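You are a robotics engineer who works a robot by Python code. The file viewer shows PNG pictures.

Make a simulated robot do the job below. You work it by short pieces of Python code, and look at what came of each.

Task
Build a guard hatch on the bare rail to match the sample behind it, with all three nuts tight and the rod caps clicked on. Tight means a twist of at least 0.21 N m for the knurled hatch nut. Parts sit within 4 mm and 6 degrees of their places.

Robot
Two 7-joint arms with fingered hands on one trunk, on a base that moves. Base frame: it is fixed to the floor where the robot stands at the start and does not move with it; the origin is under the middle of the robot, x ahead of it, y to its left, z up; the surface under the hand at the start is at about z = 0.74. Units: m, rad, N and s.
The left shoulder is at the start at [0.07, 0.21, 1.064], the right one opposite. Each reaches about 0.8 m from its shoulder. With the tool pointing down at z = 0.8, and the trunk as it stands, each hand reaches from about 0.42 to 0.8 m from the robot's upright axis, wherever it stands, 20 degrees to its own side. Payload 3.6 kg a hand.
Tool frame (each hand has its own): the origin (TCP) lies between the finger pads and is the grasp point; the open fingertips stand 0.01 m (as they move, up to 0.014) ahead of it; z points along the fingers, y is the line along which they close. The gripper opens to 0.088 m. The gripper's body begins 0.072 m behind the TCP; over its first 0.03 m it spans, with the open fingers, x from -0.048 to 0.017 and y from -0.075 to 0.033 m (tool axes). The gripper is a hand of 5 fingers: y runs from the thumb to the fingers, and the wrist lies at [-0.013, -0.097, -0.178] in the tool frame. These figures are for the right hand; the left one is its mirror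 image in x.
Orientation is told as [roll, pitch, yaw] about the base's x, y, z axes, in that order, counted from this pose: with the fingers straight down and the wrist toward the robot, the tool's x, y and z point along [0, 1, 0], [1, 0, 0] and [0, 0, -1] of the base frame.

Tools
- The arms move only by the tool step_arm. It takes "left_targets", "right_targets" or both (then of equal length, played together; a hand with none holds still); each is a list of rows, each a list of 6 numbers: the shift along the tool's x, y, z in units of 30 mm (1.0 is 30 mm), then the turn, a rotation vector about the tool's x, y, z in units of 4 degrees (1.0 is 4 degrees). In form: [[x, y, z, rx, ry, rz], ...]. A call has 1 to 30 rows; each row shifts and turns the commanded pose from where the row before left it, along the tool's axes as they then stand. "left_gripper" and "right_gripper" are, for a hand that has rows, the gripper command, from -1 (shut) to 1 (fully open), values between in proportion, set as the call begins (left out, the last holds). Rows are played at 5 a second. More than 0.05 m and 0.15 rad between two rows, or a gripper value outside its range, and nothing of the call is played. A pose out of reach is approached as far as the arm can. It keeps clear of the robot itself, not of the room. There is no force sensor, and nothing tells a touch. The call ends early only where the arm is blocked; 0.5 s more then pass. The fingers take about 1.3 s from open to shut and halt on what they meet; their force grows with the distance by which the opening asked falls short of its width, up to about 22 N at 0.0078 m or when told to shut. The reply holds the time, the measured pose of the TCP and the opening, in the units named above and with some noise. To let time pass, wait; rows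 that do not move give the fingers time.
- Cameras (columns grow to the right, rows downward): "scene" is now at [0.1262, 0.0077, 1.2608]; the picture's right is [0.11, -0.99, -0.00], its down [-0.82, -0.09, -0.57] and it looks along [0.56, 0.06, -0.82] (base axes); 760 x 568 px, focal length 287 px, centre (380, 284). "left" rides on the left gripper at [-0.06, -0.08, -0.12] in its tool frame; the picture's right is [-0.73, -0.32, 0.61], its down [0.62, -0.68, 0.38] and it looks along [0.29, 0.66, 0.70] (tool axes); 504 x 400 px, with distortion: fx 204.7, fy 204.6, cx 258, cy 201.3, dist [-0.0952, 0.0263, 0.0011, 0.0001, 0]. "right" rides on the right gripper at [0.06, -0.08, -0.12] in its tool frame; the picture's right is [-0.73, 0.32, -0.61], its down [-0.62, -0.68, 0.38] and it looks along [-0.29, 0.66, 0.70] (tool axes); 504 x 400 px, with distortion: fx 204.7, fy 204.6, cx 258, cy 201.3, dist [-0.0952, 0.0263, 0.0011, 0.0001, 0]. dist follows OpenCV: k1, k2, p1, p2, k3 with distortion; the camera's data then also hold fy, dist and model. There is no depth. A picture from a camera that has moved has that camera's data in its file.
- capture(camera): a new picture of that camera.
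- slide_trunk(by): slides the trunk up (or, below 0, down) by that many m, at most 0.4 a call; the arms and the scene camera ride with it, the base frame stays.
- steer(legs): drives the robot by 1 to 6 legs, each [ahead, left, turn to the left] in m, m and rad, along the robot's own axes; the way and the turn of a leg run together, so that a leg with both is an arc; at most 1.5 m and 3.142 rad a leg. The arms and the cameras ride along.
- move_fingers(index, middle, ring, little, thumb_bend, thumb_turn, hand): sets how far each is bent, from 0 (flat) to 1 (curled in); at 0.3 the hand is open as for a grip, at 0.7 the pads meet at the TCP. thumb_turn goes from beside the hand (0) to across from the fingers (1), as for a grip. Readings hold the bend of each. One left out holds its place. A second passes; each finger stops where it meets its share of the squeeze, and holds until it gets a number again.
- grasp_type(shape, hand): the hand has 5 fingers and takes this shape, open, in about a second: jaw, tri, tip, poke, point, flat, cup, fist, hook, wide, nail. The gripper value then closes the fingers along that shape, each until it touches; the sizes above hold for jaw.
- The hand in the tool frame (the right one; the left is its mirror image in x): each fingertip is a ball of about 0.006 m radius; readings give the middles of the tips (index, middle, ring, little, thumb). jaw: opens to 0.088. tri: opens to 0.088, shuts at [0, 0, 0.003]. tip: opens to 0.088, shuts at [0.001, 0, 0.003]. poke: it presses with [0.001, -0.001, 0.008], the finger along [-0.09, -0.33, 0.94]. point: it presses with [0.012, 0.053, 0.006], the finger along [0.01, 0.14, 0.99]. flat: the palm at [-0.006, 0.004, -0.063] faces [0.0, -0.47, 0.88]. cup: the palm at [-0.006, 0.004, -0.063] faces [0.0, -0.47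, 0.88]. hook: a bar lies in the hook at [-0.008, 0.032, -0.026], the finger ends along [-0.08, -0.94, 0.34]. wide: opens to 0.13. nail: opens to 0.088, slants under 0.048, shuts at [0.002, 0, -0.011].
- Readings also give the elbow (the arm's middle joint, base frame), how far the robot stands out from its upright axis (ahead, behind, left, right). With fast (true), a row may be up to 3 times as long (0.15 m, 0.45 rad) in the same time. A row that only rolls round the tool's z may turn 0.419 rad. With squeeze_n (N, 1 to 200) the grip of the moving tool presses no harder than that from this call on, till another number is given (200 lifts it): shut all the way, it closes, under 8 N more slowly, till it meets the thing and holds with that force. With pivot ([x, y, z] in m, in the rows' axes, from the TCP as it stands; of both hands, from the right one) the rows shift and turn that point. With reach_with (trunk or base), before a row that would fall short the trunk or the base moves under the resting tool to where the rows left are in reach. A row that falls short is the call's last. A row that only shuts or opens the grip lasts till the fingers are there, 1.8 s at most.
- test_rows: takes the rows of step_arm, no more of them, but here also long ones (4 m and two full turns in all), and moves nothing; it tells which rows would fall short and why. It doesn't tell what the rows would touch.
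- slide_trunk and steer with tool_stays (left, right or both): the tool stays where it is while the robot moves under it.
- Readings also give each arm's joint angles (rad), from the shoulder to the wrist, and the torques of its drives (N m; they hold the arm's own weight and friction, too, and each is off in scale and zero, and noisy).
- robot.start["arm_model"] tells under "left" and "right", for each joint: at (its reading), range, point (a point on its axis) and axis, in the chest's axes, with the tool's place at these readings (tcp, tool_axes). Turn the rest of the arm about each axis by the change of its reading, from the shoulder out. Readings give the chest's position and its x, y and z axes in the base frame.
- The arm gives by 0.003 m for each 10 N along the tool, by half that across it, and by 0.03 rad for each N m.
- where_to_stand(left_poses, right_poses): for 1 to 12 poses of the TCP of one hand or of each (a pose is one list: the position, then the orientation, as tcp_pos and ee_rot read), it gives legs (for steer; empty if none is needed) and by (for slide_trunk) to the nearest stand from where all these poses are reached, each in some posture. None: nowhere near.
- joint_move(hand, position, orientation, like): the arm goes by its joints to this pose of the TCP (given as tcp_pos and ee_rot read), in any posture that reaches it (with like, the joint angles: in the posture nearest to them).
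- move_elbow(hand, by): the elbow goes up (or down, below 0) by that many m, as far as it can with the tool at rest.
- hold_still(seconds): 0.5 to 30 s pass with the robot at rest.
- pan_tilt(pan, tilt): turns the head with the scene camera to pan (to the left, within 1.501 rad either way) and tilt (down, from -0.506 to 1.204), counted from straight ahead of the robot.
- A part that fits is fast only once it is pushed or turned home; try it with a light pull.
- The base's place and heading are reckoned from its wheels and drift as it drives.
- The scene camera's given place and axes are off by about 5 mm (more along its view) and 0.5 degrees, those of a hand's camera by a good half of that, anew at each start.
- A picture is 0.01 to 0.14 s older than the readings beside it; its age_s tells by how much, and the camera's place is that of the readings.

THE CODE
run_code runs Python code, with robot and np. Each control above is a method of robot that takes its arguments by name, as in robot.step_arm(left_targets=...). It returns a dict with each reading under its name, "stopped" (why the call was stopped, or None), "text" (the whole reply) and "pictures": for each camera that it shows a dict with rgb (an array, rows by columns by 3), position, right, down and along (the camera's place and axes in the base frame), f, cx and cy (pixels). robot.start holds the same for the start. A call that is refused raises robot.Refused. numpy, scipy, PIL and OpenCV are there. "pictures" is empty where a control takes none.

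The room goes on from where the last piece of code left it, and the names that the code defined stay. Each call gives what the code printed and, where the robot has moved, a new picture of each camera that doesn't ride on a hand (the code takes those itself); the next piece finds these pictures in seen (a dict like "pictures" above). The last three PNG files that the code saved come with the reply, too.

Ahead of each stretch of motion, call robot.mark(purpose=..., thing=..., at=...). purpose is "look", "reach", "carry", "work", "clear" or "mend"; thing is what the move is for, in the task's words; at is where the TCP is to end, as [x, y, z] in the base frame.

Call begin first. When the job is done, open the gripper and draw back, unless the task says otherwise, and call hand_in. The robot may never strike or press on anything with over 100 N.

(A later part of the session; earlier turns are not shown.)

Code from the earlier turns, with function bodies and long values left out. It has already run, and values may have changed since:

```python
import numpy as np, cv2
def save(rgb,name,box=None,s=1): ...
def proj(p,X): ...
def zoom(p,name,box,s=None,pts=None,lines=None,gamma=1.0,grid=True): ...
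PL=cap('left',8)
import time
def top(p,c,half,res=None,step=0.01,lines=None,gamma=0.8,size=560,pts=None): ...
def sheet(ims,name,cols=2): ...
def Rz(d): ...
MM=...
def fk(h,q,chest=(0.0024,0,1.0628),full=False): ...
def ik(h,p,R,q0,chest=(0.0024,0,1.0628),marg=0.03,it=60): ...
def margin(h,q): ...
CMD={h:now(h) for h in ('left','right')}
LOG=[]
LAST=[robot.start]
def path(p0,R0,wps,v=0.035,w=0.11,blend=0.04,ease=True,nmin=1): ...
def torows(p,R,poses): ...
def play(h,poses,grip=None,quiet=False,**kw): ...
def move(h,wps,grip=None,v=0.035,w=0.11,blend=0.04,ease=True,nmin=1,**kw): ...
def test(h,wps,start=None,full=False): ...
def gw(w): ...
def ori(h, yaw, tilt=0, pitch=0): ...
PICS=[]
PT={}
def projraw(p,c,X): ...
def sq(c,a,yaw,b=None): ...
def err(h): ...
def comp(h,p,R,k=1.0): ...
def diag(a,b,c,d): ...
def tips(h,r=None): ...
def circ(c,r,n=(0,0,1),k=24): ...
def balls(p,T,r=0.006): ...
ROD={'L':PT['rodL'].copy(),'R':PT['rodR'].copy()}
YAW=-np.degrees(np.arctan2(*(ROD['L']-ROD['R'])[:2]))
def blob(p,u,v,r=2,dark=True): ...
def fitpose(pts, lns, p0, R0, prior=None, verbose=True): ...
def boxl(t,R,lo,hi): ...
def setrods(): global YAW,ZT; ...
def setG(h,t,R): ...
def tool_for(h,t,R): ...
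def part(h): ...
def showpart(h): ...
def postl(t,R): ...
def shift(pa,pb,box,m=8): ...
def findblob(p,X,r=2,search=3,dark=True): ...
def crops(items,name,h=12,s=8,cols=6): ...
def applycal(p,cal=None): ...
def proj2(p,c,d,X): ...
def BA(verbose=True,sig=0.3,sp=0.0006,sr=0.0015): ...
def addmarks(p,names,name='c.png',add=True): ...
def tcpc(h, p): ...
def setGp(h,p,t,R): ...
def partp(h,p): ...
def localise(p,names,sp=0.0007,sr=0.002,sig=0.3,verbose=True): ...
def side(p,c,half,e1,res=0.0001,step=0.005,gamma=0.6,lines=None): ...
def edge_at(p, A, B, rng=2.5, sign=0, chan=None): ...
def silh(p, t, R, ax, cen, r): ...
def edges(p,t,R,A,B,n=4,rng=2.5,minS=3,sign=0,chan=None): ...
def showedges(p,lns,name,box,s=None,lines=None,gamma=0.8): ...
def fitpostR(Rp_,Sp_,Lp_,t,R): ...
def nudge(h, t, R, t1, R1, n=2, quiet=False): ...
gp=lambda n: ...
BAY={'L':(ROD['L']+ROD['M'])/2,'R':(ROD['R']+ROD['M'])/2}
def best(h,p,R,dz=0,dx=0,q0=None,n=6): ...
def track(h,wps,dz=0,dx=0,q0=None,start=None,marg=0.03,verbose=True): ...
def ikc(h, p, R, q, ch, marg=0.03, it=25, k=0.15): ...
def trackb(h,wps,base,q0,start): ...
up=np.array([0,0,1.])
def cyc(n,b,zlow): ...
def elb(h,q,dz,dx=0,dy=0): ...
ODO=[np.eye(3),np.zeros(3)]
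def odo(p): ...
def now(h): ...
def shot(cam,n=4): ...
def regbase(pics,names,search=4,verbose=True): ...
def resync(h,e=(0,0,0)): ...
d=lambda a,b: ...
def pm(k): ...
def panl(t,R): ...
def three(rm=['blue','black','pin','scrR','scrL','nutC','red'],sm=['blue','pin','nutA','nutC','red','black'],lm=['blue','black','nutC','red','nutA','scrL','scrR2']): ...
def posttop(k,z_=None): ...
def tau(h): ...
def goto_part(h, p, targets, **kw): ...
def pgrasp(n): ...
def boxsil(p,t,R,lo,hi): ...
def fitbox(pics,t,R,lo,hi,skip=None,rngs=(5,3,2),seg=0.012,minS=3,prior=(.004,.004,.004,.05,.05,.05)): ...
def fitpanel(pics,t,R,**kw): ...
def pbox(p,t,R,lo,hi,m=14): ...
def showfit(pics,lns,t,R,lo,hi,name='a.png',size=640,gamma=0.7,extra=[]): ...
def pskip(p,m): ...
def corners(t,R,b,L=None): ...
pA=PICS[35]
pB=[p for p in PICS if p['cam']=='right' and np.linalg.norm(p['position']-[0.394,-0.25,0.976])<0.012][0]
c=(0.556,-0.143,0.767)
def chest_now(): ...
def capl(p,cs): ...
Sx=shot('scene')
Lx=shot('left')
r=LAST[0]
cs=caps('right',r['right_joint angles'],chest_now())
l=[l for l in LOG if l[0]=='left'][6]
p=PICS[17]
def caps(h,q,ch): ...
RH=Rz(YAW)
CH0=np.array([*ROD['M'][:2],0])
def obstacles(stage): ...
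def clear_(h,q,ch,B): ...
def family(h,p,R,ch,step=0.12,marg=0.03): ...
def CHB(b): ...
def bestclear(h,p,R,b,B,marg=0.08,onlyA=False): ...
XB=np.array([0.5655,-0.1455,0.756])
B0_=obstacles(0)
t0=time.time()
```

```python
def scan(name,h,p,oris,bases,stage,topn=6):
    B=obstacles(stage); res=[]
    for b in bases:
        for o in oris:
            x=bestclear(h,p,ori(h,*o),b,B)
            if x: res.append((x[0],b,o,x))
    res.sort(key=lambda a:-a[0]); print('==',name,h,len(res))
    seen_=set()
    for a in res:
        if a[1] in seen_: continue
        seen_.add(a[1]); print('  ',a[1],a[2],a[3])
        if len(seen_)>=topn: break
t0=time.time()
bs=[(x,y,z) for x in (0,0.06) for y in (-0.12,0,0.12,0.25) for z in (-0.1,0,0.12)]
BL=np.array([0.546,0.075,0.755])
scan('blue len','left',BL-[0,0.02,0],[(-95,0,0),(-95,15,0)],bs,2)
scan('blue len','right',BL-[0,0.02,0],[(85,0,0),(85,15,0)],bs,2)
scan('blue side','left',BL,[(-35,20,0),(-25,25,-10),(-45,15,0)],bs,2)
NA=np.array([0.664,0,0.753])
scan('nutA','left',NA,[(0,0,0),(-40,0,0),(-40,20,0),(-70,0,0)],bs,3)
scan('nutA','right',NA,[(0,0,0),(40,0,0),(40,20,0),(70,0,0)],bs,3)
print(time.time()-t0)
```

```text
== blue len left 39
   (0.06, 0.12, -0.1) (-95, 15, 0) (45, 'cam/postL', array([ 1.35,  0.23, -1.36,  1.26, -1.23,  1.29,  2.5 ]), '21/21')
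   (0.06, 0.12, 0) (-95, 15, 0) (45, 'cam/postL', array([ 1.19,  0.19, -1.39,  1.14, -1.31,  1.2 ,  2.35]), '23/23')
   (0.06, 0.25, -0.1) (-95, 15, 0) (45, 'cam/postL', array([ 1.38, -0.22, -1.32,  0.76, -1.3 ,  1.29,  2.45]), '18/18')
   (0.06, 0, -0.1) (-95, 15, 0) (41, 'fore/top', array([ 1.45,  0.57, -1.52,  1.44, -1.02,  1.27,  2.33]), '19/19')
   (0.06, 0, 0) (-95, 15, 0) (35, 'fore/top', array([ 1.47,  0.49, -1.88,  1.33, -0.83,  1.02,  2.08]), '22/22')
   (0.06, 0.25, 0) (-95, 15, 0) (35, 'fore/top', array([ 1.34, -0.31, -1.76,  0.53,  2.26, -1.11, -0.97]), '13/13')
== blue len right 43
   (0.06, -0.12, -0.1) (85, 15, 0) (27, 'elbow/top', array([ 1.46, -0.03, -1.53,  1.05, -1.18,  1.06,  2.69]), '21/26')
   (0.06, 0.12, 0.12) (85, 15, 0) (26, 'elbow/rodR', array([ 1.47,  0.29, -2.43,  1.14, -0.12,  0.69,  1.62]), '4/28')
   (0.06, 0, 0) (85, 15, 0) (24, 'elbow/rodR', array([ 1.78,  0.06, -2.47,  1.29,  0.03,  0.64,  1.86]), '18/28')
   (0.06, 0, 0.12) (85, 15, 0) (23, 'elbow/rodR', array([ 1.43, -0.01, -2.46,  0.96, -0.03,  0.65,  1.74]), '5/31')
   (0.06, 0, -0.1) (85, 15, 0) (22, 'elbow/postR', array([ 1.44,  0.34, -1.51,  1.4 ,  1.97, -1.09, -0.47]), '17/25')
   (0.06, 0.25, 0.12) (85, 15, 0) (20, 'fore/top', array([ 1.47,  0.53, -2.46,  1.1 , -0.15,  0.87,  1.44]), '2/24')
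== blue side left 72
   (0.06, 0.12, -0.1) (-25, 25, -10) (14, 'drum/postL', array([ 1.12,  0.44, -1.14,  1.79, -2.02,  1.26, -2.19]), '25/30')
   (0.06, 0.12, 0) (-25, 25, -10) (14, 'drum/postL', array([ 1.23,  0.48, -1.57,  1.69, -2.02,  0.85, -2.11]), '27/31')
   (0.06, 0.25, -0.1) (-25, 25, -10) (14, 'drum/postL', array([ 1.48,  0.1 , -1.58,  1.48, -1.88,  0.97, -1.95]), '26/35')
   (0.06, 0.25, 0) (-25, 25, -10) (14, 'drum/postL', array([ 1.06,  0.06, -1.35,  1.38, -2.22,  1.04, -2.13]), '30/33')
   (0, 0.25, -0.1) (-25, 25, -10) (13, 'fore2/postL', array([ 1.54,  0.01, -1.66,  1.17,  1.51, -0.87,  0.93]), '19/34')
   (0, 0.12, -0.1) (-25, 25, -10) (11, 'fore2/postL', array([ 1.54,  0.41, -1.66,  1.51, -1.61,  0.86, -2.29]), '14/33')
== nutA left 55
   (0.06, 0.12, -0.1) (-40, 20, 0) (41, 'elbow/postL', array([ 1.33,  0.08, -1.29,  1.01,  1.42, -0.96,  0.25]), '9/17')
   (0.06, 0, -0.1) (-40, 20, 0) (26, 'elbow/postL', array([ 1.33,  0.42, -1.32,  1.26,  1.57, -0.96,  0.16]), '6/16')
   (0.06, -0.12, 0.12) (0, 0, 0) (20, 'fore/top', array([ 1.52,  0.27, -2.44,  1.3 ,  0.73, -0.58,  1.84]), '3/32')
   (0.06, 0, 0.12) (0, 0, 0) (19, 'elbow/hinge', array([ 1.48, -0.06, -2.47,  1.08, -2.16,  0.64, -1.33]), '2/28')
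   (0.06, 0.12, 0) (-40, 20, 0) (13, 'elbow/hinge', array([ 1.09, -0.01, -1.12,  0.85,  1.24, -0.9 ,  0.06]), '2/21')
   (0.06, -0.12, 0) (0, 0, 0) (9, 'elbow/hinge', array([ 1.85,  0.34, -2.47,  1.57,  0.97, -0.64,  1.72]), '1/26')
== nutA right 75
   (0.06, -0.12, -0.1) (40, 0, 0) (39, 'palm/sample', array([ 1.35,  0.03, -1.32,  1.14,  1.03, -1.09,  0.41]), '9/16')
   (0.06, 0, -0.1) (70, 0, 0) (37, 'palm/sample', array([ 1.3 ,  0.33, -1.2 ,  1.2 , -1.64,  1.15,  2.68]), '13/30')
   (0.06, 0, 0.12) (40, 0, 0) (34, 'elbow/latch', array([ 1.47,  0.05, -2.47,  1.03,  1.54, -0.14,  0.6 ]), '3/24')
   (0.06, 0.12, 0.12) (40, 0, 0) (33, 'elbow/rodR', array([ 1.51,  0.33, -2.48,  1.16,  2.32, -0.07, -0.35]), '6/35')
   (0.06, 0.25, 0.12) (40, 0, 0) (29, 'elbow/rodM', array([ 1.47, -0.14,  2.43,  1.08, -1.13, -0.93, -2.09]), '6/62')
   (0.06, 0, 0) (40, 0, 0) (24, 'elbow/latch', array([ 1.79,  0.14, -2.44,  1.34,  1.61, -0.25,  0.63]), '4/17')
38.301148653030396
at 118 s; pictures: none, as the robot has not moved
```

```python
c=(0.80,0.32,0.7655)
sheet([top(p,c,(0.085,0.04),size=760,step=0.01) for p in (PL,PICS[21],PICS[72],localise(Sx,['blue','pin','nutA','nutC','red','black']))],'a.png',2)
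def tostand(s,p,R=None):
    Q=Rz(-s[2]); p=Q@(np.array(p,float)-[s[0],s[1],0]); return p if R is None else (p,Q@R)
def obsS(s,B): return [(n,tostand(s,c),Rz(-s[2])@R,lo,hi) for n,c,R,lo,hi in B]
def evalS(h,p,R,s,B,marg=0.08):
    p,R=tostand(s,p,R); ch=CHB((0,0,s[3])); F=[q for q in family(h,p,R,ch) if margin(h,q)>marg]
    if not F: return None
    Bs=obsS(s,B); c=[clear_(h,q,ch,Bs) for q in F]; i=int(np.argmax([margin(h,q) for q in F])); cl=[a[0] for a in c]
    return 'clear %d..%d %s'%(min(cl)*1000,max(cl)*1000,c[int(np.argmin(cl))][1]),'marg %.2f'%margin(h,F[i]),np.round(F[i],2),'%d/%d'%(sum(a>0.01 for a in cl),len(F))
for s in [(0.05,0.17,-15,0),(0.03,0.17,-20,0),(0.05,0.1,-15,0)]:
    print(s,evalS('left',(0.80,0.32,0.757),ori('left',-16),s,B0_))
def trackS(h,wps,s,q0,start):
    o,mg,q=trackb(h,[tostand(s,*w) for w in wps],(0,0,s[3]),q0,tostand(s,*start)); return o,[float(a) for a in mg],np.round(q,2)
qA=np.array([-0.5,2.2,0.5,2.1,1.6,-0.8,1.0])
for s in [(0,-0.03,0,0),(0,-0.08,0,0),(-0.03,-0.08,0,0)]:
    b=BAY['L']; R_=ori('left',YAW)
    print(s,trackS('left',[((*b[:2],1.07),R_),((*b[:2],0.87),R_)],s,qA,((0.48,0.25,1.07),R_)), evalS('right',XB,ori('right',8.3,10,-10),s,B0_))
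```

```text
loc scene 6 [ 0.3  0.  -0. ] [ 0.01 -0.05  0.01] res [0.1 0.1 0.  0.1 0.1 0.1]
(0.05, 0.17, -15, 0) ('clear -5..57 upper/postL', 'marg 0.77', array([ 1.43,  0.74, -1.8 ,  0.99,  1.42, -0.63,  0.39]), '44/51')
(0.03, 0.17, -20, 0) ('clear -6..57 upper/postL', 'marg 0.78', array([ 1.4 ,  0.83, -1.74,  0.95,  1.45, -0.64,  0.32]), '43/50')
(0.05, 0.1, -15, 0) ('clear -32..57 upper/postL', 'marg 0.79', array([ 1.39,  0.85, -1.73,  0.95,  1.55, -0.63,  0.14]), '27/40')
(0, -0.03, 0, 0) ([0, 0], [0.09, 0.1], array([-0.94,  2.47,  0.82,  2.36,  0.96, -1.05,  1.82])) ('clear 18..23 upper/rack', 'marg 0.61', array([ 1.57,  0.65, -1.95,  1.62,  1.2 , -0.78,  1.1 ]), '26/26')
(0, -0.08, 0, 0) ([0, 0], [0.18, 0.12], array([-0.82,  2.32,  0.65,  2.4 ,  0.93, -0.95,  1.71])) ('clear 23..23 drum/postR', 'marg 0.57', array([ 1.53,  0.53, -1.9 ,  1.58,  1.15, -0.84,  1.19]), '26/26')
(-0.03, -0.08, 0, 0) ([0, 0], [0.16, 0.2], array([-0.87,  2.34,  0.69,  2.28,  0.97, -0.91,  1.63])) ('clear 7..23 upper/rack', 'marg 0.59', array([ 1.58,  0.45, -1.98,  1.42,  1.3 , -0.76,  1.08]), '26/27')
at 118 s; pictures: a.png
```

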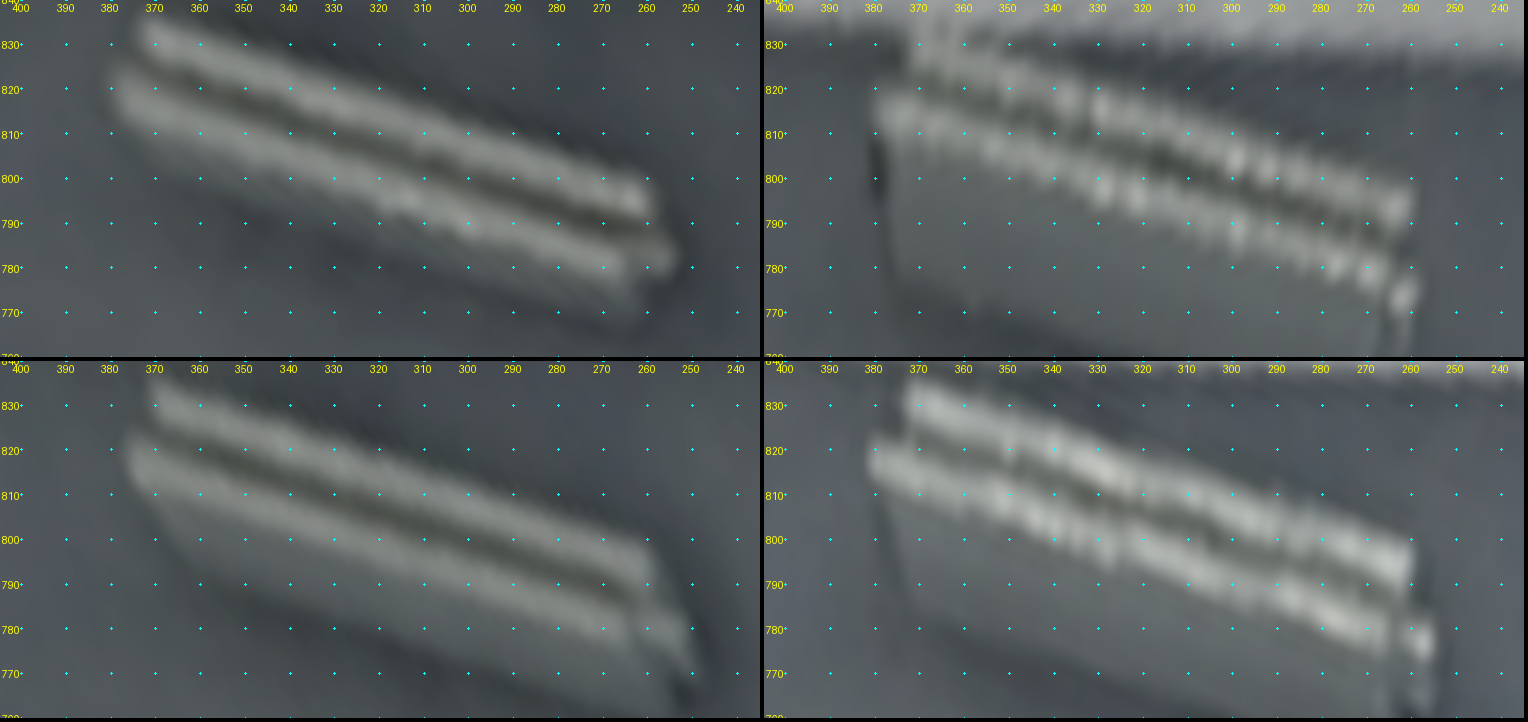

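```python
robot.mark(purpose='clear',thing='yellow panel',at=[0.45,-0.07,1.08])
p0,R0_=CMD['right']
r=play('right',[(p0+0.002*up,R0_)]*3,grip=gw(0.04),quiet=True)
r=move('right',[((p0[0],p0[1],1.0),R0_),((0.45,-0.075,1.08),ori('right',8.3,10,-5))],blend=0.03)
Sx=localise(shot('scene',6),['blue','pin','nutA','nutC','red','black'])
zoom(Sx,'a.png',(300,200,520,350),lines=panl([*BAY['L'][:2],0.783],Rz(YAW))+panl([*BAY['R'][:2],0.783],Rz(YAW)))
def base_now():
    x,y,th=LAST[0]['robot x, y, heading']; p=ODO[0]@np.array([x,y,0])+ODO[1]; return np.array([p[0],p[1],np.degrees(th+np.arctan2(ODO[0][1,0],ODO[0][0,0]))])
def drive(x,y,th,**kw):
    # one leg; with a turn the leg is an arc, so solve for the way along the robot's axes
    b=base_now(); a=np.radians(th-b[2]); d=(Rz(-b[2])@np.array([x-b[0],y-b[1],0]))[:2]
    if abs(a)>1e-3: d=np.linalg.solve(np.array([[np.sin(a),-(1-np.cos(a))],[1-np.cos(a),np.sin(a)]])/a,d)
    E={h:err(h) for h in CMD}
    r=robot.steer(legs=[[float(d[0]),float(d[1]),float(a)]],**kw); LAST[0]=r
    print('t',r['time_s'],'stop',r['stopped'],'base',base_now(),'stands out',r['stands out'])
    for h in CMD: resync(h,Rz(th-b[2])@E[h][0])
    return r
XF=np.array([0.806,0.319,0.7565])
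robot.mark(purpose='reach',thing='far crossbar',at=[float(a) for a in XF])
r=drive(0.04,0.22,-20)
```

```text
right t=121.7 stop: None p [ 0.4487 -0.0713  1.0815] err mm [-1.3  3.7  1.5] rot err deg [-0.06 -0.04  0.01] w 0.0396 bend [0.52, 0.52, 0.52, 0.52, 0.52, 1.0]
    q [0.033, 2.149, 0.213, 1.892, 2.204, -1.016, 0.302] tau [9.18, 10.86, 7.95, -2.07, 0.15, 0.81, 0.07] elbow [0.0935, -0.2134, 1.2371] chest z 1.0635
loc scene 6 [0.2 0.  0. ] [ 0.02 -0.08 -0.02] res [0.1 0.1 0.  0.1 0.1 0. ]
t 123.6 stop None base [  0.0374   0.2213 -19.426 ] stands out [0.598, 0.267, 0.471, 0.541]
left [0.5593 0.0939 1.0807] [-35.84  -0.23 -41.66]
right [ 0.3524 -0.2398  1.0807] [ 10.03   4.9  -11.63]
at 124 s; pictures: scene, a.png
```

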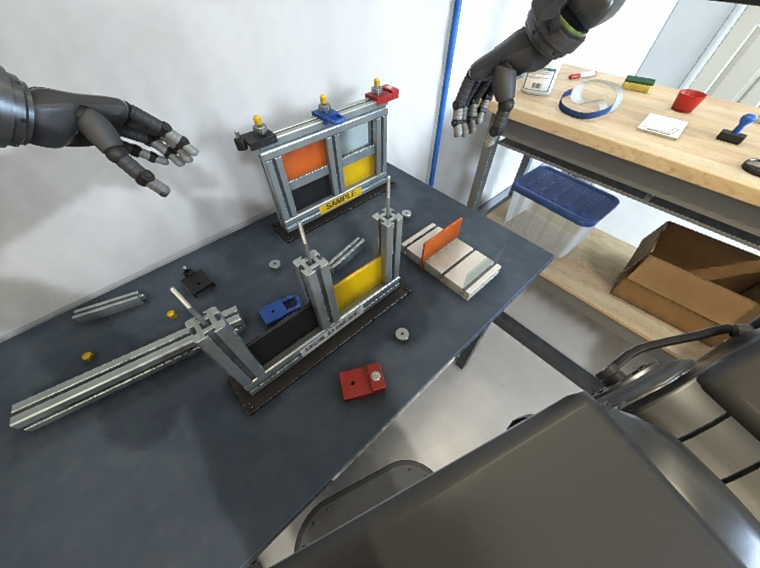

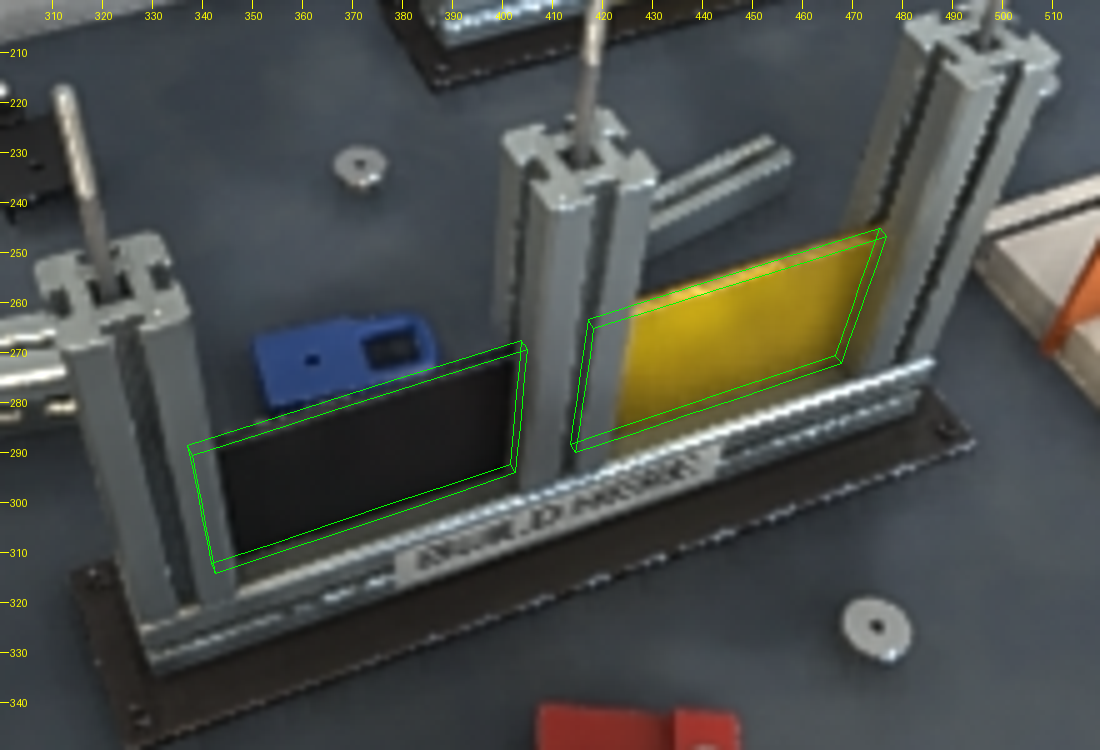

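```python
def findblob(p,X,r=2,search=3,dark=True):
    u,v=proj(p,X)[0]; g=cv2.GaussianBlur(p['rgb'].astype(np.float32).mean(2),(0,0),0.7)
    u0,v0=int(round(u)),int(round(v)); m=search+6
    if u0-m<0 or v0-m<0 or u0+m>=g.shape[1] or v0+m>=g.shape[0]: return u+50,v+50
    w=g[v0-m:v0+m+1,u0-m:u0+m+1]*(1 if dark else -1); best_=None
    for rad in (2,3):
        ring=np.array([np.roll(w,(int(round(rad*np.sin(a))),int(round(rad*np.cos(a)))),(0,1)) for a in np.arange(8)*np.pi/4]); sc=np.sort(ring,0)[1]-w
        best_=sc if best_ is None else np.maximum(best_,sc)
    s=best_[6:-6,6:-6]; j,i=np.unravel_index(s.argmax(),s.shape)
    if s.max()<3: return u+50,v+50
    return blob(p,u0-search+i,v0-search+j,r,dark)
def rebase(sm,lm=None,rm=None,search=5):
    pics=[shot('scene',6)];nm=[sm]
    if lm: pics.append(shot('left'));nm.append(lm)
    if rm: pics.append(shot('right'));nm.append(rm)
    O0=(ODO[0].copy(),ODO[1].copy()); regbase(pics,nm,search)
    dR=ODO[0]@O0[0].T; dt=ODO[1]-dR@O0[1]
    for h in CMD: CMD[h]=(dR@CMD[h][0]+dt,dR@CMD[h][1])
    print('base',base_now()); return pics
_=rebase(['blue','black','pin','nutA','nutB','nutC','red','scrL'],['blue','nutA','nutB','scrR2'],['nutB','nutA','scrR','scrR2'])
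Rx1=ori('left',-18.7); gx=XF+Rx1@[-0.003,0.0025,0]
wp=[((0.66,0.24,1.03),ori('left',-25,15)),(gx+0.11*up,Rx1),(gx+0.05*up,Rx1)]
r=test('left',wp+[(gx,Rx1)])
```

```text
odo corr [ 0.2 -2.2] -0.13 [('blue', 0.3), ('black', 0.3), ('pin', 0.1), ('nutA', 0.0), ('nutB', 0.1), ('nutC', 0.2), ('red', 0.2), ('scrL', 0.3), ('blue', 0.4), ('nutA', 0.4), ('nutB', 0.3), ('scrR2', 0.1), ('nutB', 1.7), ('nutA', 0.2), ('scrR', 0.7), ('scrR2', 1.7)]
base [  0.0381   0.22   -19.5522]
left hand would fall short: row 3, 4 (row 3: joint 1, 2 at its end (1 is at the shoulder); short by 0.031 m and 0.0 rad; another posture of the arm reaches the last pose; with reach_with the robot looks for a place from which the rows are in reach)
left fingertips at the last pose, as now bent (base frame): [[0.842, 0.304, 0.753], [0.847, 0.318, 0.753], [0.851, 0.331, 0.757], [0.854, 0.343, 0.769], [0.765, 0.335, 0.754]]
at 124 s; pictures: scene, c.png
```

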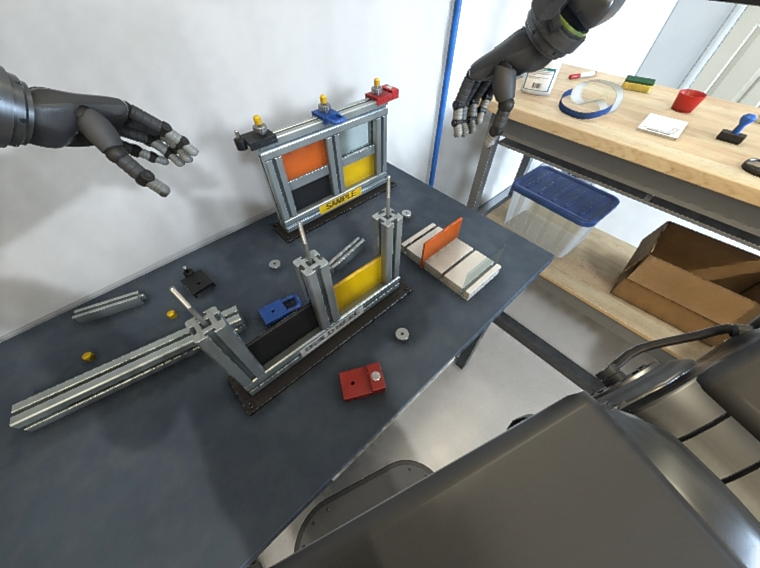

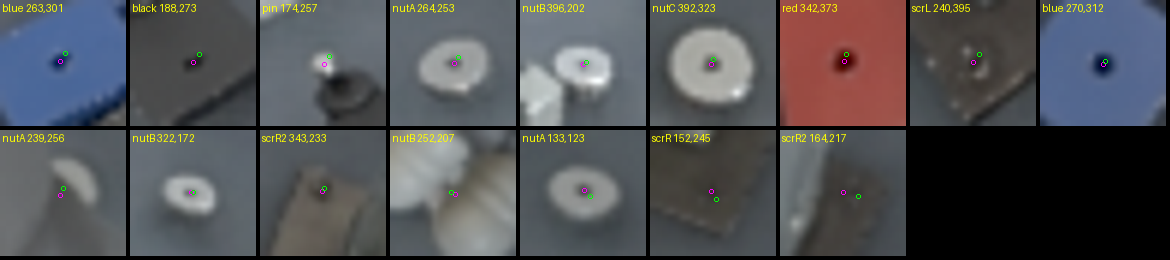

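```python
def stand():
    b=base_now(); return (b[0],b[1],b[2],LAST[0]['chest position'][2]-1.0635)
def fromstand(s,p): return Rz(s[2])@np.array(p)+[s[0],s[1],0]
def jsim(h,q1,q0=None,B=None,s=None,show=True):
    s=s or stand(); q0=np.array(LAST[0][h+'_joint angles']) if q0 is None else q0; ch=CHB((0,0,s[3])); Bs=obsS(s,B or obstacles(0))
    T=np.linspace(0,1,13); P_=np.array([fk(h,q0+(q1-q0)*t,ch)[0] for t in T]); u=(P_[-1]-P_[0]);u/=np.linalg.norm(u)
    dev=np.linalg.norm((P_-P_[0])-np.outer((P_-P_[0])@u,u),axis=1).max(); cl=min(clear_(h,q0+(q1-q0)*t,ch,Bs) for t in T)
    if show: print('dev %.3f'%dev,cl); print(np.array([fromstand(s,a) for a in P_[::2]]))
    return dev,cl,np.linalg.norm(np.diff(P_,axis=0),axis=1).sum()
s=stand(); pre=gx+0.17*up
F=[q for q in family('left',*tostand(s,pre,Rx1),CHB((0,0,s[3]))) if q[1]<1.5 and margin('left',q)>0.15 and q[4]>0]
for q in F[::3]:
    d=jsim('left',q,show=False); print(np.round(q,2),'dev %.2f len %.2f'%(d[0],d[2]),d[1])
print(LAST[0]['left_joint angles'])
```

```text
[ 1.84  0.75 -1.97  1.04  1.65 -0.87  0.33] dev 0.27 len 0.95 (0.05331692470355065, 'palm/wall')
[ 1.64  0.78 -1.57  1.04  1.39 -1.03  0.32] dev 0.29 len 0.94 (0.053314274479396864, 'palm/wall')
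[ 1.44  0.75 -1.16  1.04  1.15 -1.17  0.27] dev 0.30 len 0.95 (0.05331353403668122, 'palm/wall')
[ 1.95  0.7  -2.22  1.04  1.84 -0.77  0.31] dev 0.26 len 0.97 (0.05331923551575947, 'palm/wall')
[-0.812, 2.416, 1.018, 1.709, 2.395, -0.672, 0.496]
at 124 s; pictures: none, as the robot has not moved
```

```python
def testq(h,wps):
    r=robot.test_rows(**{h+'_targets':torows(*CMD[h],[(np.array(a,float),b) for a,b in wps])}); return r['text'].split('\n')[0]
for via in [(0.55,0.35,1.0),(0.52,0.42,0.97),(0.50,0.48,0.95),(0.55,0.5,0.95),(0.48,0.56,0.95),(0.56,0.40,0.90)]:
    for yw in (-19,0):
        print(via,yw,testq('left',[((0.55,0.27,1.07),ori('left',-30,25)),(via,ori('left',yw,10)),(gx+0.11*up,Rx1),(gx,Rx1)])[:130])
```

```text
(0.55, 0.35, 1.0) -19 left hand would fall short: row 4 (row 4: joint 1, 2 at its end (1 is at the shoulder); short by 0.083 m and 0.0 rad; another post
(0.55, 0.35, 1.0) 0 left hand would fall short: row 4 (row 4: joint 1, 2 at its end (1 is at the shoulder); short by 0.083 m and 0.0 rad; another post
(0.52, 0.42, 0.97) -19 every row is in reach
(0.52, 0.42, 0.97) 0 left hand would fall short: row 4 (row 4: joint 1, 2 at its end (1 is at the shoulder); short by 0.083 m and 0.0 rad; another post
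(0.5, 0.48, 0.95) -19 every row is in reach
(0.5, 0.48, 0.95) 0 every row is in reach
(0.55, 0.5, 0.95) -19 every row is in reach
(0.55, 0.5, 0.95) 0 every row is in reach
(0.48, 0.56, 0.95) -19 every row is in reach
(0.48, 0.56, 0.95) 0 every row is in reach
(0.56, 0.4, 0.9) -19 every row is in reach
(0.56, 0.4, 0.9) 0 every row is in reach
at 124 s; pictures: scene
```

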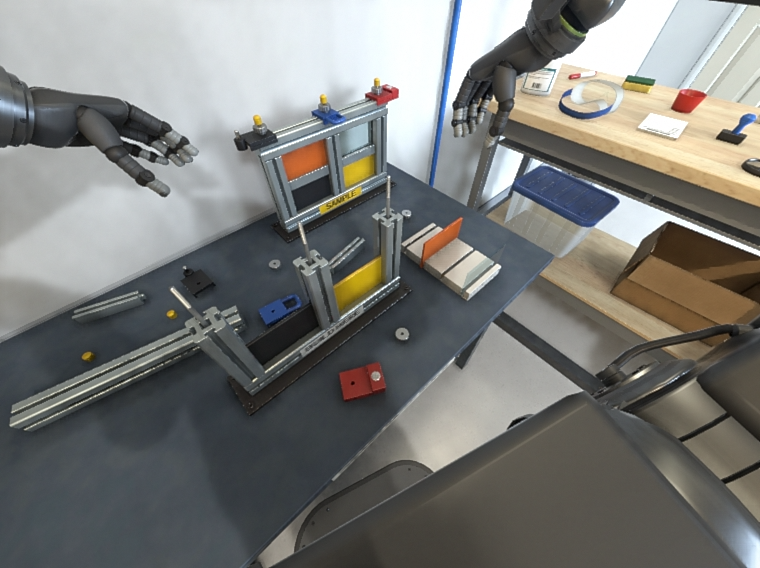

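```python
def testp(h,poses):
    r=robot.test_rows(**{h+'_targets':torows(*CMD[h],poses)}); return r['text'].split('\n')[0]
wp=[((0.55,0.28,1.06),ori('left',-30,25)),((0.55,0.44,0.91),ori('left',-15,8)),((0.70,0.35,0.875),Rx1)]
ps=path(*CMD['left'],wp,blend=0.05); print(len(ps))
msg=testp('left',ps+[(gx+0.06*up,Rx1),(gx,Rx1)]); print(msg)
def armclear(h,stage=0):
    s=stand(); c=clear_(h,np.array(LAST[0][h+'_joint angles']),CHB((0,0,s[3])),obsS(s,obstacles(stage))); print(h,'arm clearance %.0f mm'%(c[0]*1000),c[1]); return c[0]
if 'every' in msg:
    r=play('left',ps)
    LAST[0]=r=robot.grasp_type(shape='tri',hand='left'); print(r['left_fingertips'],r['left_bend'],r['left_width'])
    armclear('left')
    La=localise(shot('left'),['black','pin','blue','nutA']); save(La['rgb'],'a.png',None,2.5)
    top(La,(0.607,0.307,0.775),(0.2,0.06),size=1400,step=0.02,gamma=0.7).save('b.png')
```

```text
18
every row is in reach
left t=127.7 stop: None p [0.6973 0.3532 0.8763] err mm [-2.7  3.2  1.3] rot err deg [-0.04  0.09  0.12] w 0.0708 bend [0.38, 0.38, 0.39, 0.4, 0.38, 0.98]
    q [-0.843, 2.149, 0.536, 1.738, 1.396, -0.623, 0.834] tau [10.63, 5.87, 5.66, -2.93, -0.08, 0.4, 0.1] elbow [0.4033, 0.5732, 1.1691] chest z 1.0657
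[[-0.0083, 0.0478, 0.0026], [0.0075, 0.0489, 0.0039], [0.0207, -0.0064, -0.0431], [0.0305, -0.0078, -0.0467], [0.0006, -0.0498, 0.0011]] [0.31, 0.31, 0.93, 0.92, 0.33, 0.97] 0.0871
left arm clearance 170 mm palm/wall
loc left 2 [ 0.2  0.6 -0. ] [ 0.06 -0.02  0.08] res [0.2 0.4]
at 129 s; pictures: scene, a.png, b.png
```

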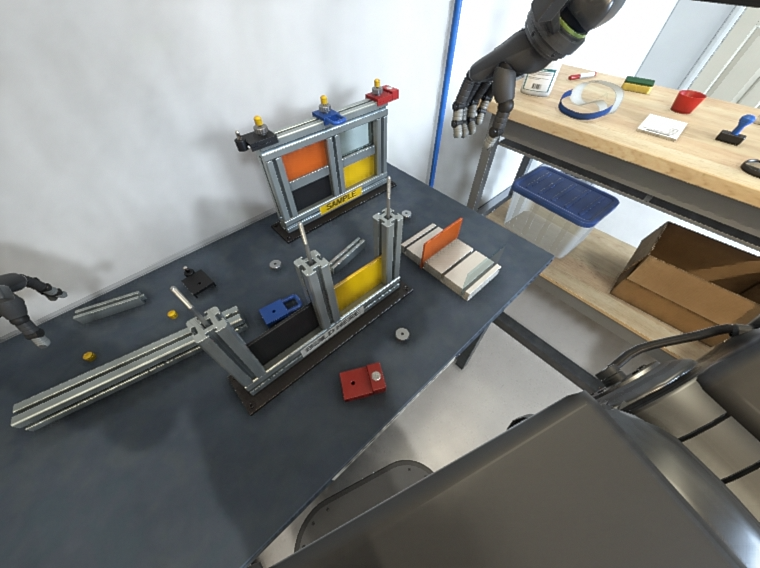

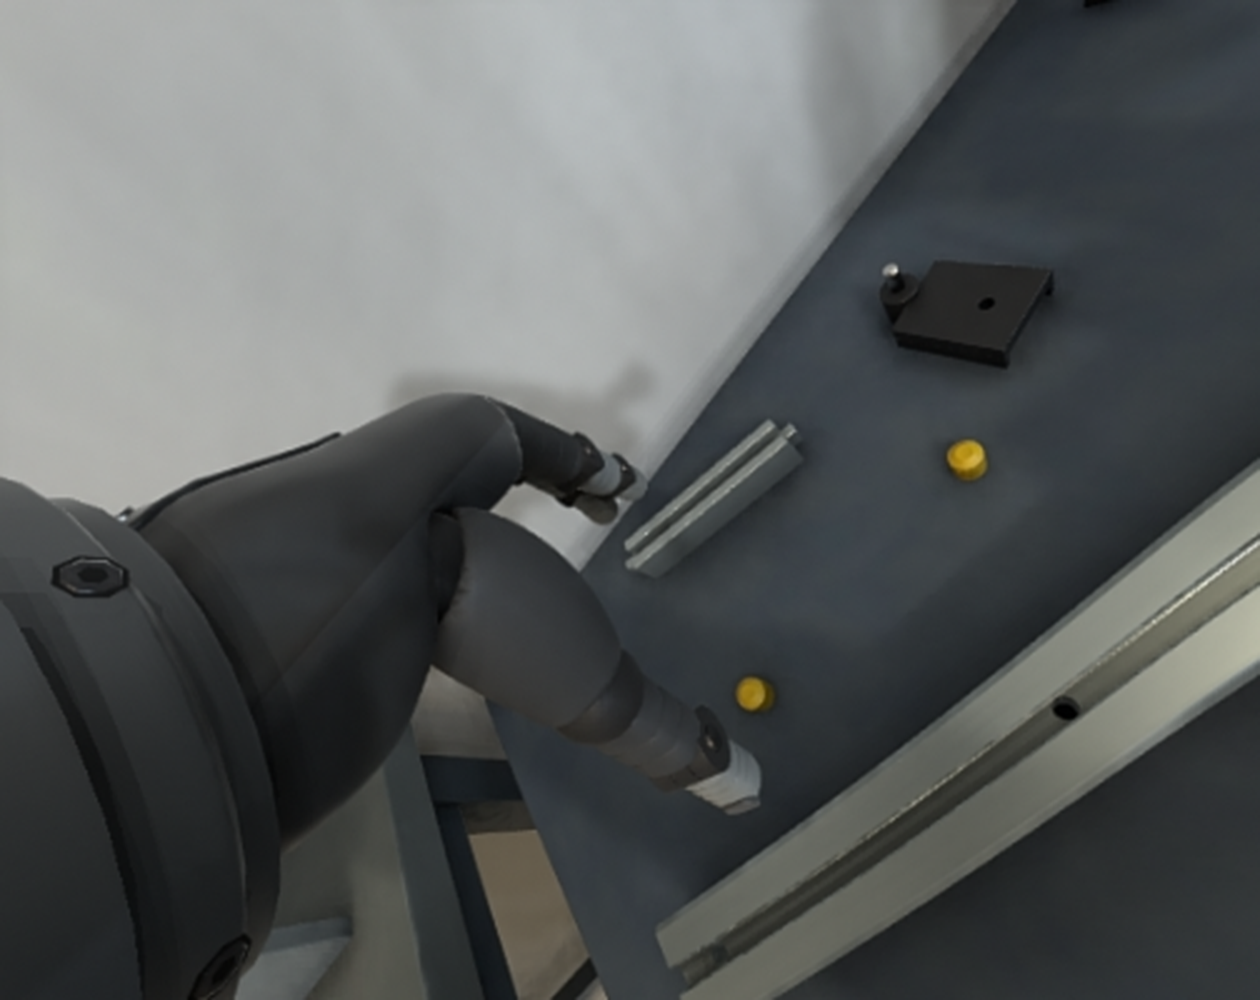

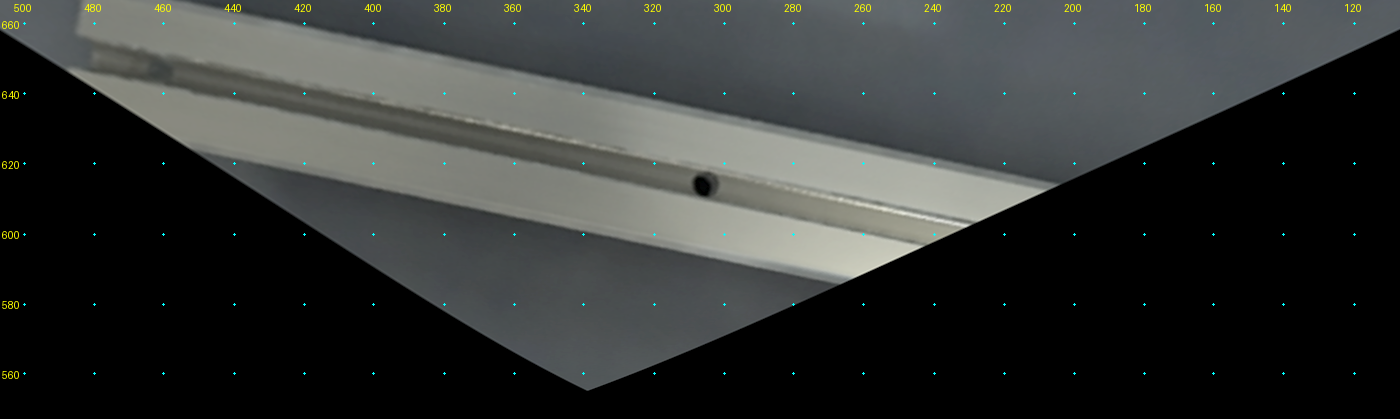

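```python
def xbl(c,yaw): return [sq(c,0.021,yaw,0.117),sq(c,0.009,yaw,0.117)]
c=np.array([0.806,0.319,0.7655])
top(La,c,(0.085,0.04),size=1200,step=0.01,lines=xbl(c,-18.7)).save('a.png')
print(testp('left',path(*CMD['left'],[(gx+0.09*up,Rx1),(gx+0.04*up,Rx1)])))
print(testp('left',path(*CMD['left'],[(gx+0.09*up,Rx1),(gx,Rx1)])))
for pi in (5,10): print(pi,testp('left',path(*CMD['left'],[(gx+0.09*up,ori('left',-18.7,0,pi)),(gx,ori('left',-18.7,0,pi))])))
for via in [(0.6,0.42,0.88),(0.56,0.43,0.89)]:
    print(via,testp('left',path(*CMD['left'],[(via,Rx1),(gx+0.09*up,Rx1),(gx,Rx1)])))
s=stand()
for dz in (0,-0.04,-0.08,-0.12):
    print(dz,trackS('left',[(gx+0.09*up,Rx1),(gx,Rx1)],(*s[:3],dz),r['left_joint angles'],(CMD['left'][0]+dz*up,Rx1)))
```

```text
left hand would fall short: row 5, 6 (row 5: joint 1, 2 at its end (1 is at the shoulder); short by 0.027 m and 0.0 rad; another posture of the arm reaches the last pose; with reach_with the robot looks for a place from which the rows are in reach)
left hand would fall short: row 5, 6, 7, 8 (row 5: joint 1, 2 at its end (1 is at the shoulder); short by 0.008 m and 0.0 rad; another posture of the arm reaches the last pose; with reach_with the robot looks for a place from which the rows are in reach)
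5 left hand would fall short: row 6, 7, 8 (row 6: joint 1, 2 at its end (1 is at the shoulder); short by 0.026 m and 0.0 rad; another posture of the arm reaches the last pose; with reach_with the robot looks for a place from which the rows are in reach)
10 left hand would fall short: row 6, 7, 8 (row 6: joint 1, 2 at its end (1 is at the shoulder); short by 0.017 m and 0.0 rad; another posture of the arm reaches the last pose; with reach_with the robot looks for a place from which the rows are in reach)
(0.6, 0.42, 0.88) left hand would fall short: row 12, 13, 14 (row 12: joint 1, 2 at its end (1 is at the shoulder); short by 0.033 m and 0.0 rad; another posture of the arm reaches the last pose; with reach_with the robot looks for a place from which the rows are in reach)
(0.56, 0.43, 0.89) every row is in reach
0 ([16, 62], [0.03, 0.03], array([-1.12,  2.54,  0.31,  1.35,  1.68, -0.17,  0.82]))
-0.04 ([2, 39], [0.03, 0.03], array([-1.12,  2.54,  0.37,  1.27,  1.95, -0.26,  0.52]))
-0.08 ([0, 20], [0.03, 0.03], array([-1.12,  2.54,  0.45,  1.19,  2.08, -0.38,  0.36]))
-0.12 ([0, 5], [0.07, 0.03], array([-1.12,  2.54,  0.55,  1.09,  2.12, -0.51,  0.27]))
at 129 s; pictures: scene, a.png
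```

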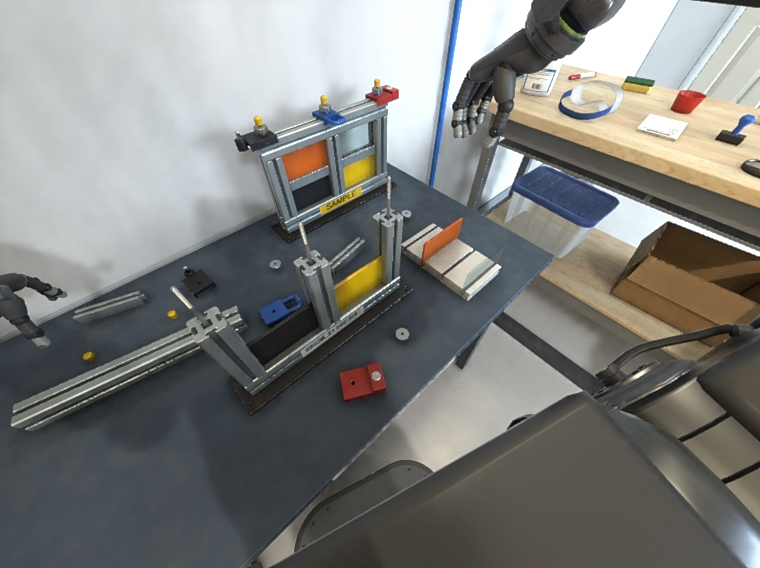

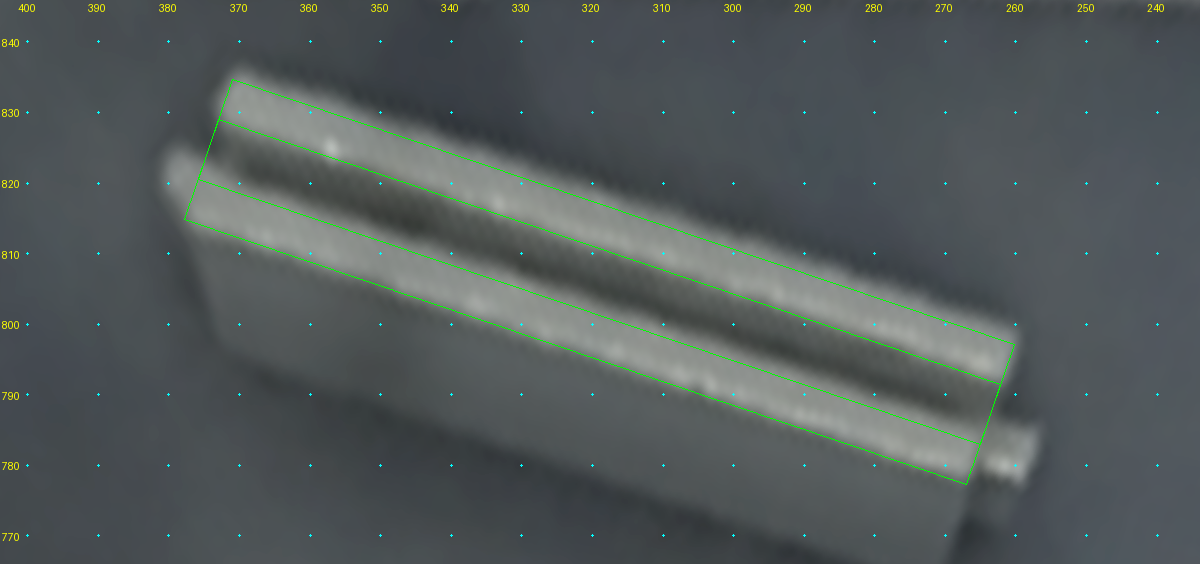

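```python
XF=np.array([0.8068,0.3193,0.7565]); gx=XF+Rx1@[-0.003,0.0025,0]
e,_=err('left')
ps=path(*CMD['left'],[((0.555,0.435,0.89),Rx1),(gx+0.10*up-e+[-0.015,0.005,0],Rx1),(gx+0.032*up-e,Rx1)],blend=0.02)
msg=testp('left',ps); print(len(ps),msg)
if 'every' in msg:
    r=play('left',ps,grip=gw(0.042)); armclear('left')
    La=localise(shot('left'),['black','pin','blue','nutA']); save(La['rgb'],'a.png',None,2)
    top(La,c,(0.085,0.04),size=1200,step=0.01,lines=xbl([0.8068,0.3193,0.7655],-18.7)).save('b.png')
```

```text
16 every row is in reach
left t=133.1 stop: None p [0.8055 0.3158 0.7862] err mm [-5.   3.2 -1.2] rot err deg [-0.1   0.21 -0.12] w 0.0413 bend [0.51, 0.51, 0.95, 0.96, 0.51, 1.0]
    q [1.033, 0.675, -0.806, 1.03, 0.885, -1.042, 0.211] tau [14.07, 3.78, 4.34, 2.1, -0.04, 0.52, 0.1] elbow [0.451, 0.4814, 0.9515] chest z 1.0639
left arm clearance 59 mm palm/wall
at 133 s; pictures: scene, a.png, b.png
```

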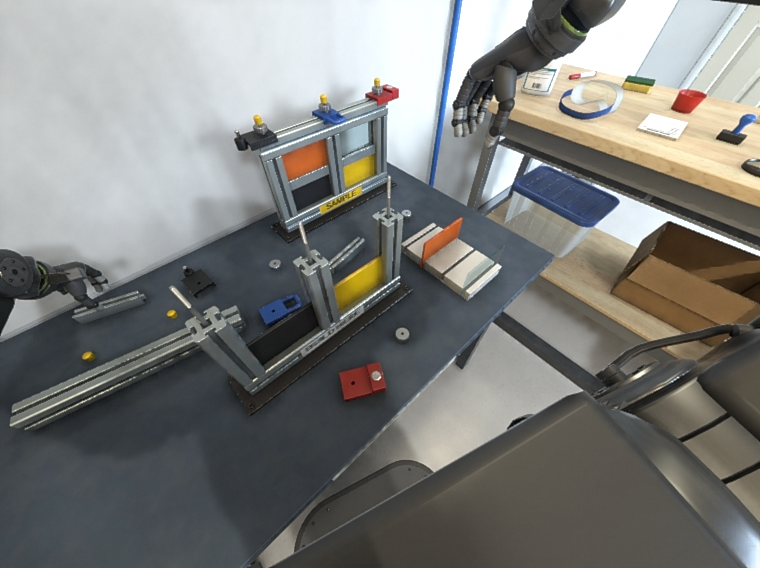

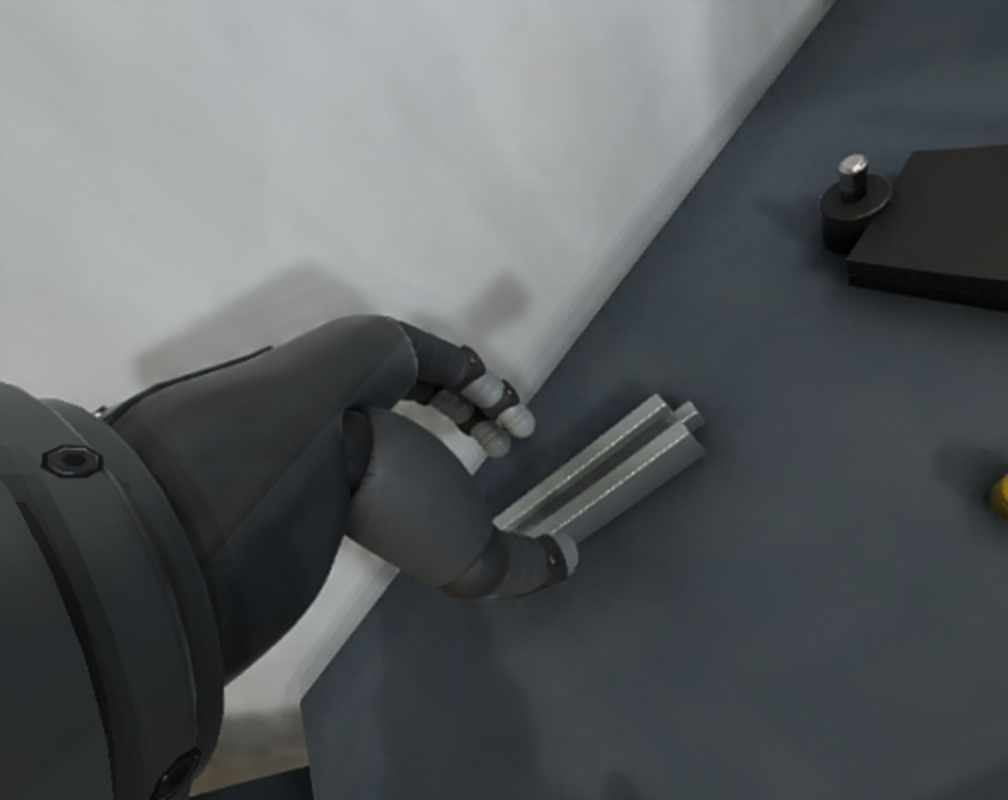

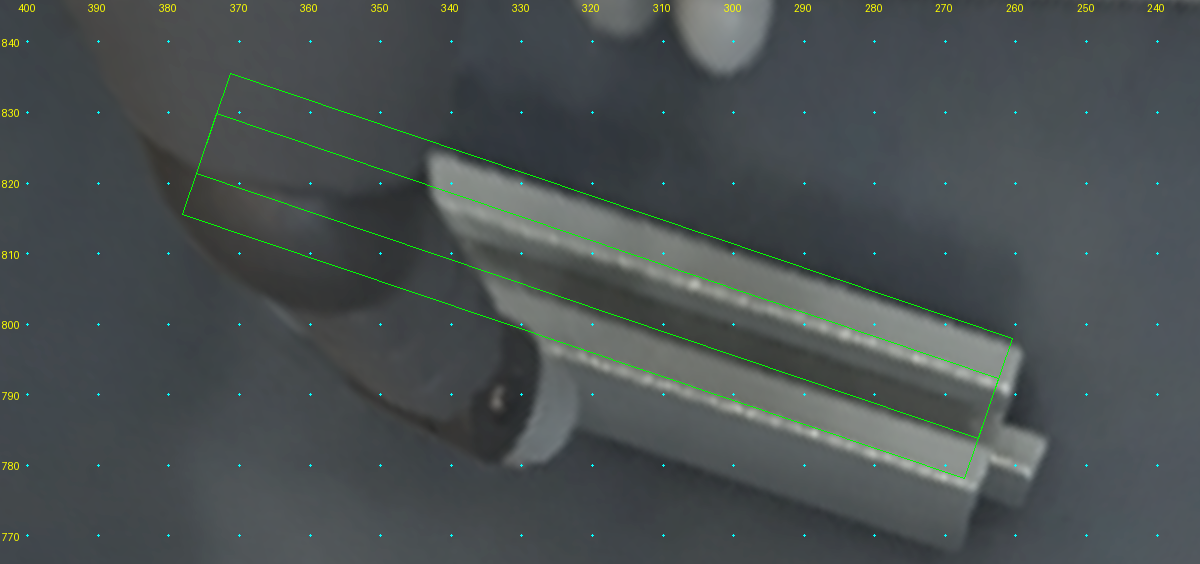

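```python
import inspect
print(now('left'), now('right'), base_now())
print(PT)
```

```text
(array([0.8055, 0.3158, 0.7862]), array([[ 0.3225,  0.9466, -0.0037],
       [ 0.9466, -0.3225, -0.0017],
       [-0.0028, -0.0029, -1.    ]])) (array([ 0.3522, -0.2384,  1.0814]), array([[ 0.216 ,  0.9752, -0.0486],
       [ 0.9609, -0.2035,  0.1876],
       [ 0.1731, -0.0872, -0.981 ]])) [  0.0381   0.22   -19.5522]
{'nutA': array([ 0.6643, -0.0011,  0.7566]), 'blue': array([0.5462, 0.0748, 0.7578]), 'black': array([0.7326, 0.1553, 0.7578]), 'pin': array([0.7809, 0.1586, 0.7755]), 'nutB': array([ 0.5705, -0.3709,  0.7567]), 'post3': array([ 0.6512, -0.2864,  0.9016]), 'post2': array([0.4104, 0.3947, 0.9017]), 'rodL': array([0.441 , 0.1735, 1.0242]), 'rodR': array([ 0.4272, -0.1452,  1.0245]), 'scrL': array([0.408 , 0.2052, 0.7523]), 'scrR': array([ 0.3916, -0.1733,  0.7521]), 'rodLb': array([0.4409, 0.1737, 0.7976]), 'rodRb': array([ 0.4276, -0.1451,  0.7976]), 'cap1': array([0.6987, 0.2322, 0.7535]), 'cap2': array([0.7137, 0.3833, 0.7535]), 'scrL2': array([0.4765, 0.2024, 0.7522]), 'tFL': array([0.8836, 0.5425, 0.7416]), 'tNL': array([0.2501, 0.5696, 0.7415]), 'cap3': array([0.3006, 0.4069, 0.7535]), 'post1': array([0.3349, 0.4931, 0.9016]), 'scrR2': array([ 0.4604, -0.1761,  0.7521]), 'nutC': array([ 0.3181, -0.0798,  0.7567]), 'rodM': array([0.4341, 0.0142, 1.0244]), 'red': array([0.3126, 0.056 , 0.7573])}
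at 133 s; pictures: none, as the robot has not moved
```

```python
Sc=shot('scene',6); Lc=shot('left')
save(Sc['rgb'],'a.png',None,2) if False else None
from PIL import Image
Image.fromarray(np.clip(Sc['rgb'],0,255).astype(np.uint8)).resize((1520,1136),Image.LANCZOS).save('a.png')
Image.fromarray(np.clip(Lc['rgb'],0,255).astype(np.uint8)).resize((1008,800),Image.LANCZOS).save('b.png')
print({k:v for k,v in LAST[0].items() if k not in('text','pictures')})
```

```text
{'stopped': None, 'time_s': 133.1, 'left_tcp_pos': [0.8065, 0.3168, 0.7878], 'left_ee_rot': [-0.003, 0.004, -0.325], 'left_width': 0.0413, 'left_shape': 'tri', 'left_bend': [0.51, 0.51, 0.95, 0.96, 0.51, 1.0], 'left_fingertips': [[-0.0067, 0.0255, 0.0032], [0.0072, 0.0272, 0.0048], [0.0208, -0.0065, -0.0459], [0.0306, -0.0075, -0.051], [0.0002, -0.0275, 0.0013]], 'left_joint angles': [1.033, 0.675, -0.806, 1.03, 0.885, -1.042, 0.211], 'left_joint torques': [14.07, 3.78, 4.34, 2.1, -0.04, 0.52, 0.1], 'left_elbow': [0.451, 0.4814, 0.9515], 'right_tcp_pos': [0.3548, -0.2359, 1.0802], 'right_ee_rot': [0.176, 0.085, -0.199], 'right_width': 0.0396, 'right_shape': 'jaw', 'right_bend': [0.52, 0.52, 0.52, 0.52, 0.52, 1.0], 'right_fingertips': [[0.0052, 0.0255, 0.0031], [-0.0096, 0.0261, 0.0025], [-0.0239, 0.0262, 0.0005], [-0.0357, 0.0274, -0.0113], [0.0008, -0.0266, 0.0017]], 'right_joint angles': [0.037, 2.147, 0.211, 1.895, 2.201, -1.016, 0.305], 'right_joint torques': [7.72, 11.27, 7.49, -2.11, 0.07, 0.71, 0.05], 'right_elbow': [-0.0279, -0.25, 1.2392], "left joints allow a turn about the tool's z of": [0.698, -1.396], 'trunk travel left (down, up)': [-0.6, 0.34], 'robot x, y, heading': [0.0394, 0.2208, -0.338], 'stands out': [0.743, 0.267, 0.461, 0.541], 'chest position': [0.0433, 0.2176, 1.0639], 'chest axes':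 [[0.9414, -0.3374, -0.0025], [0.3374, 0.9414, 0.0002], [0.0023, -0.0011, 1.0]], 'head pan, tilt': [-0.419, 0.899]}
at 133 s; pictures: a.png, b.png
```

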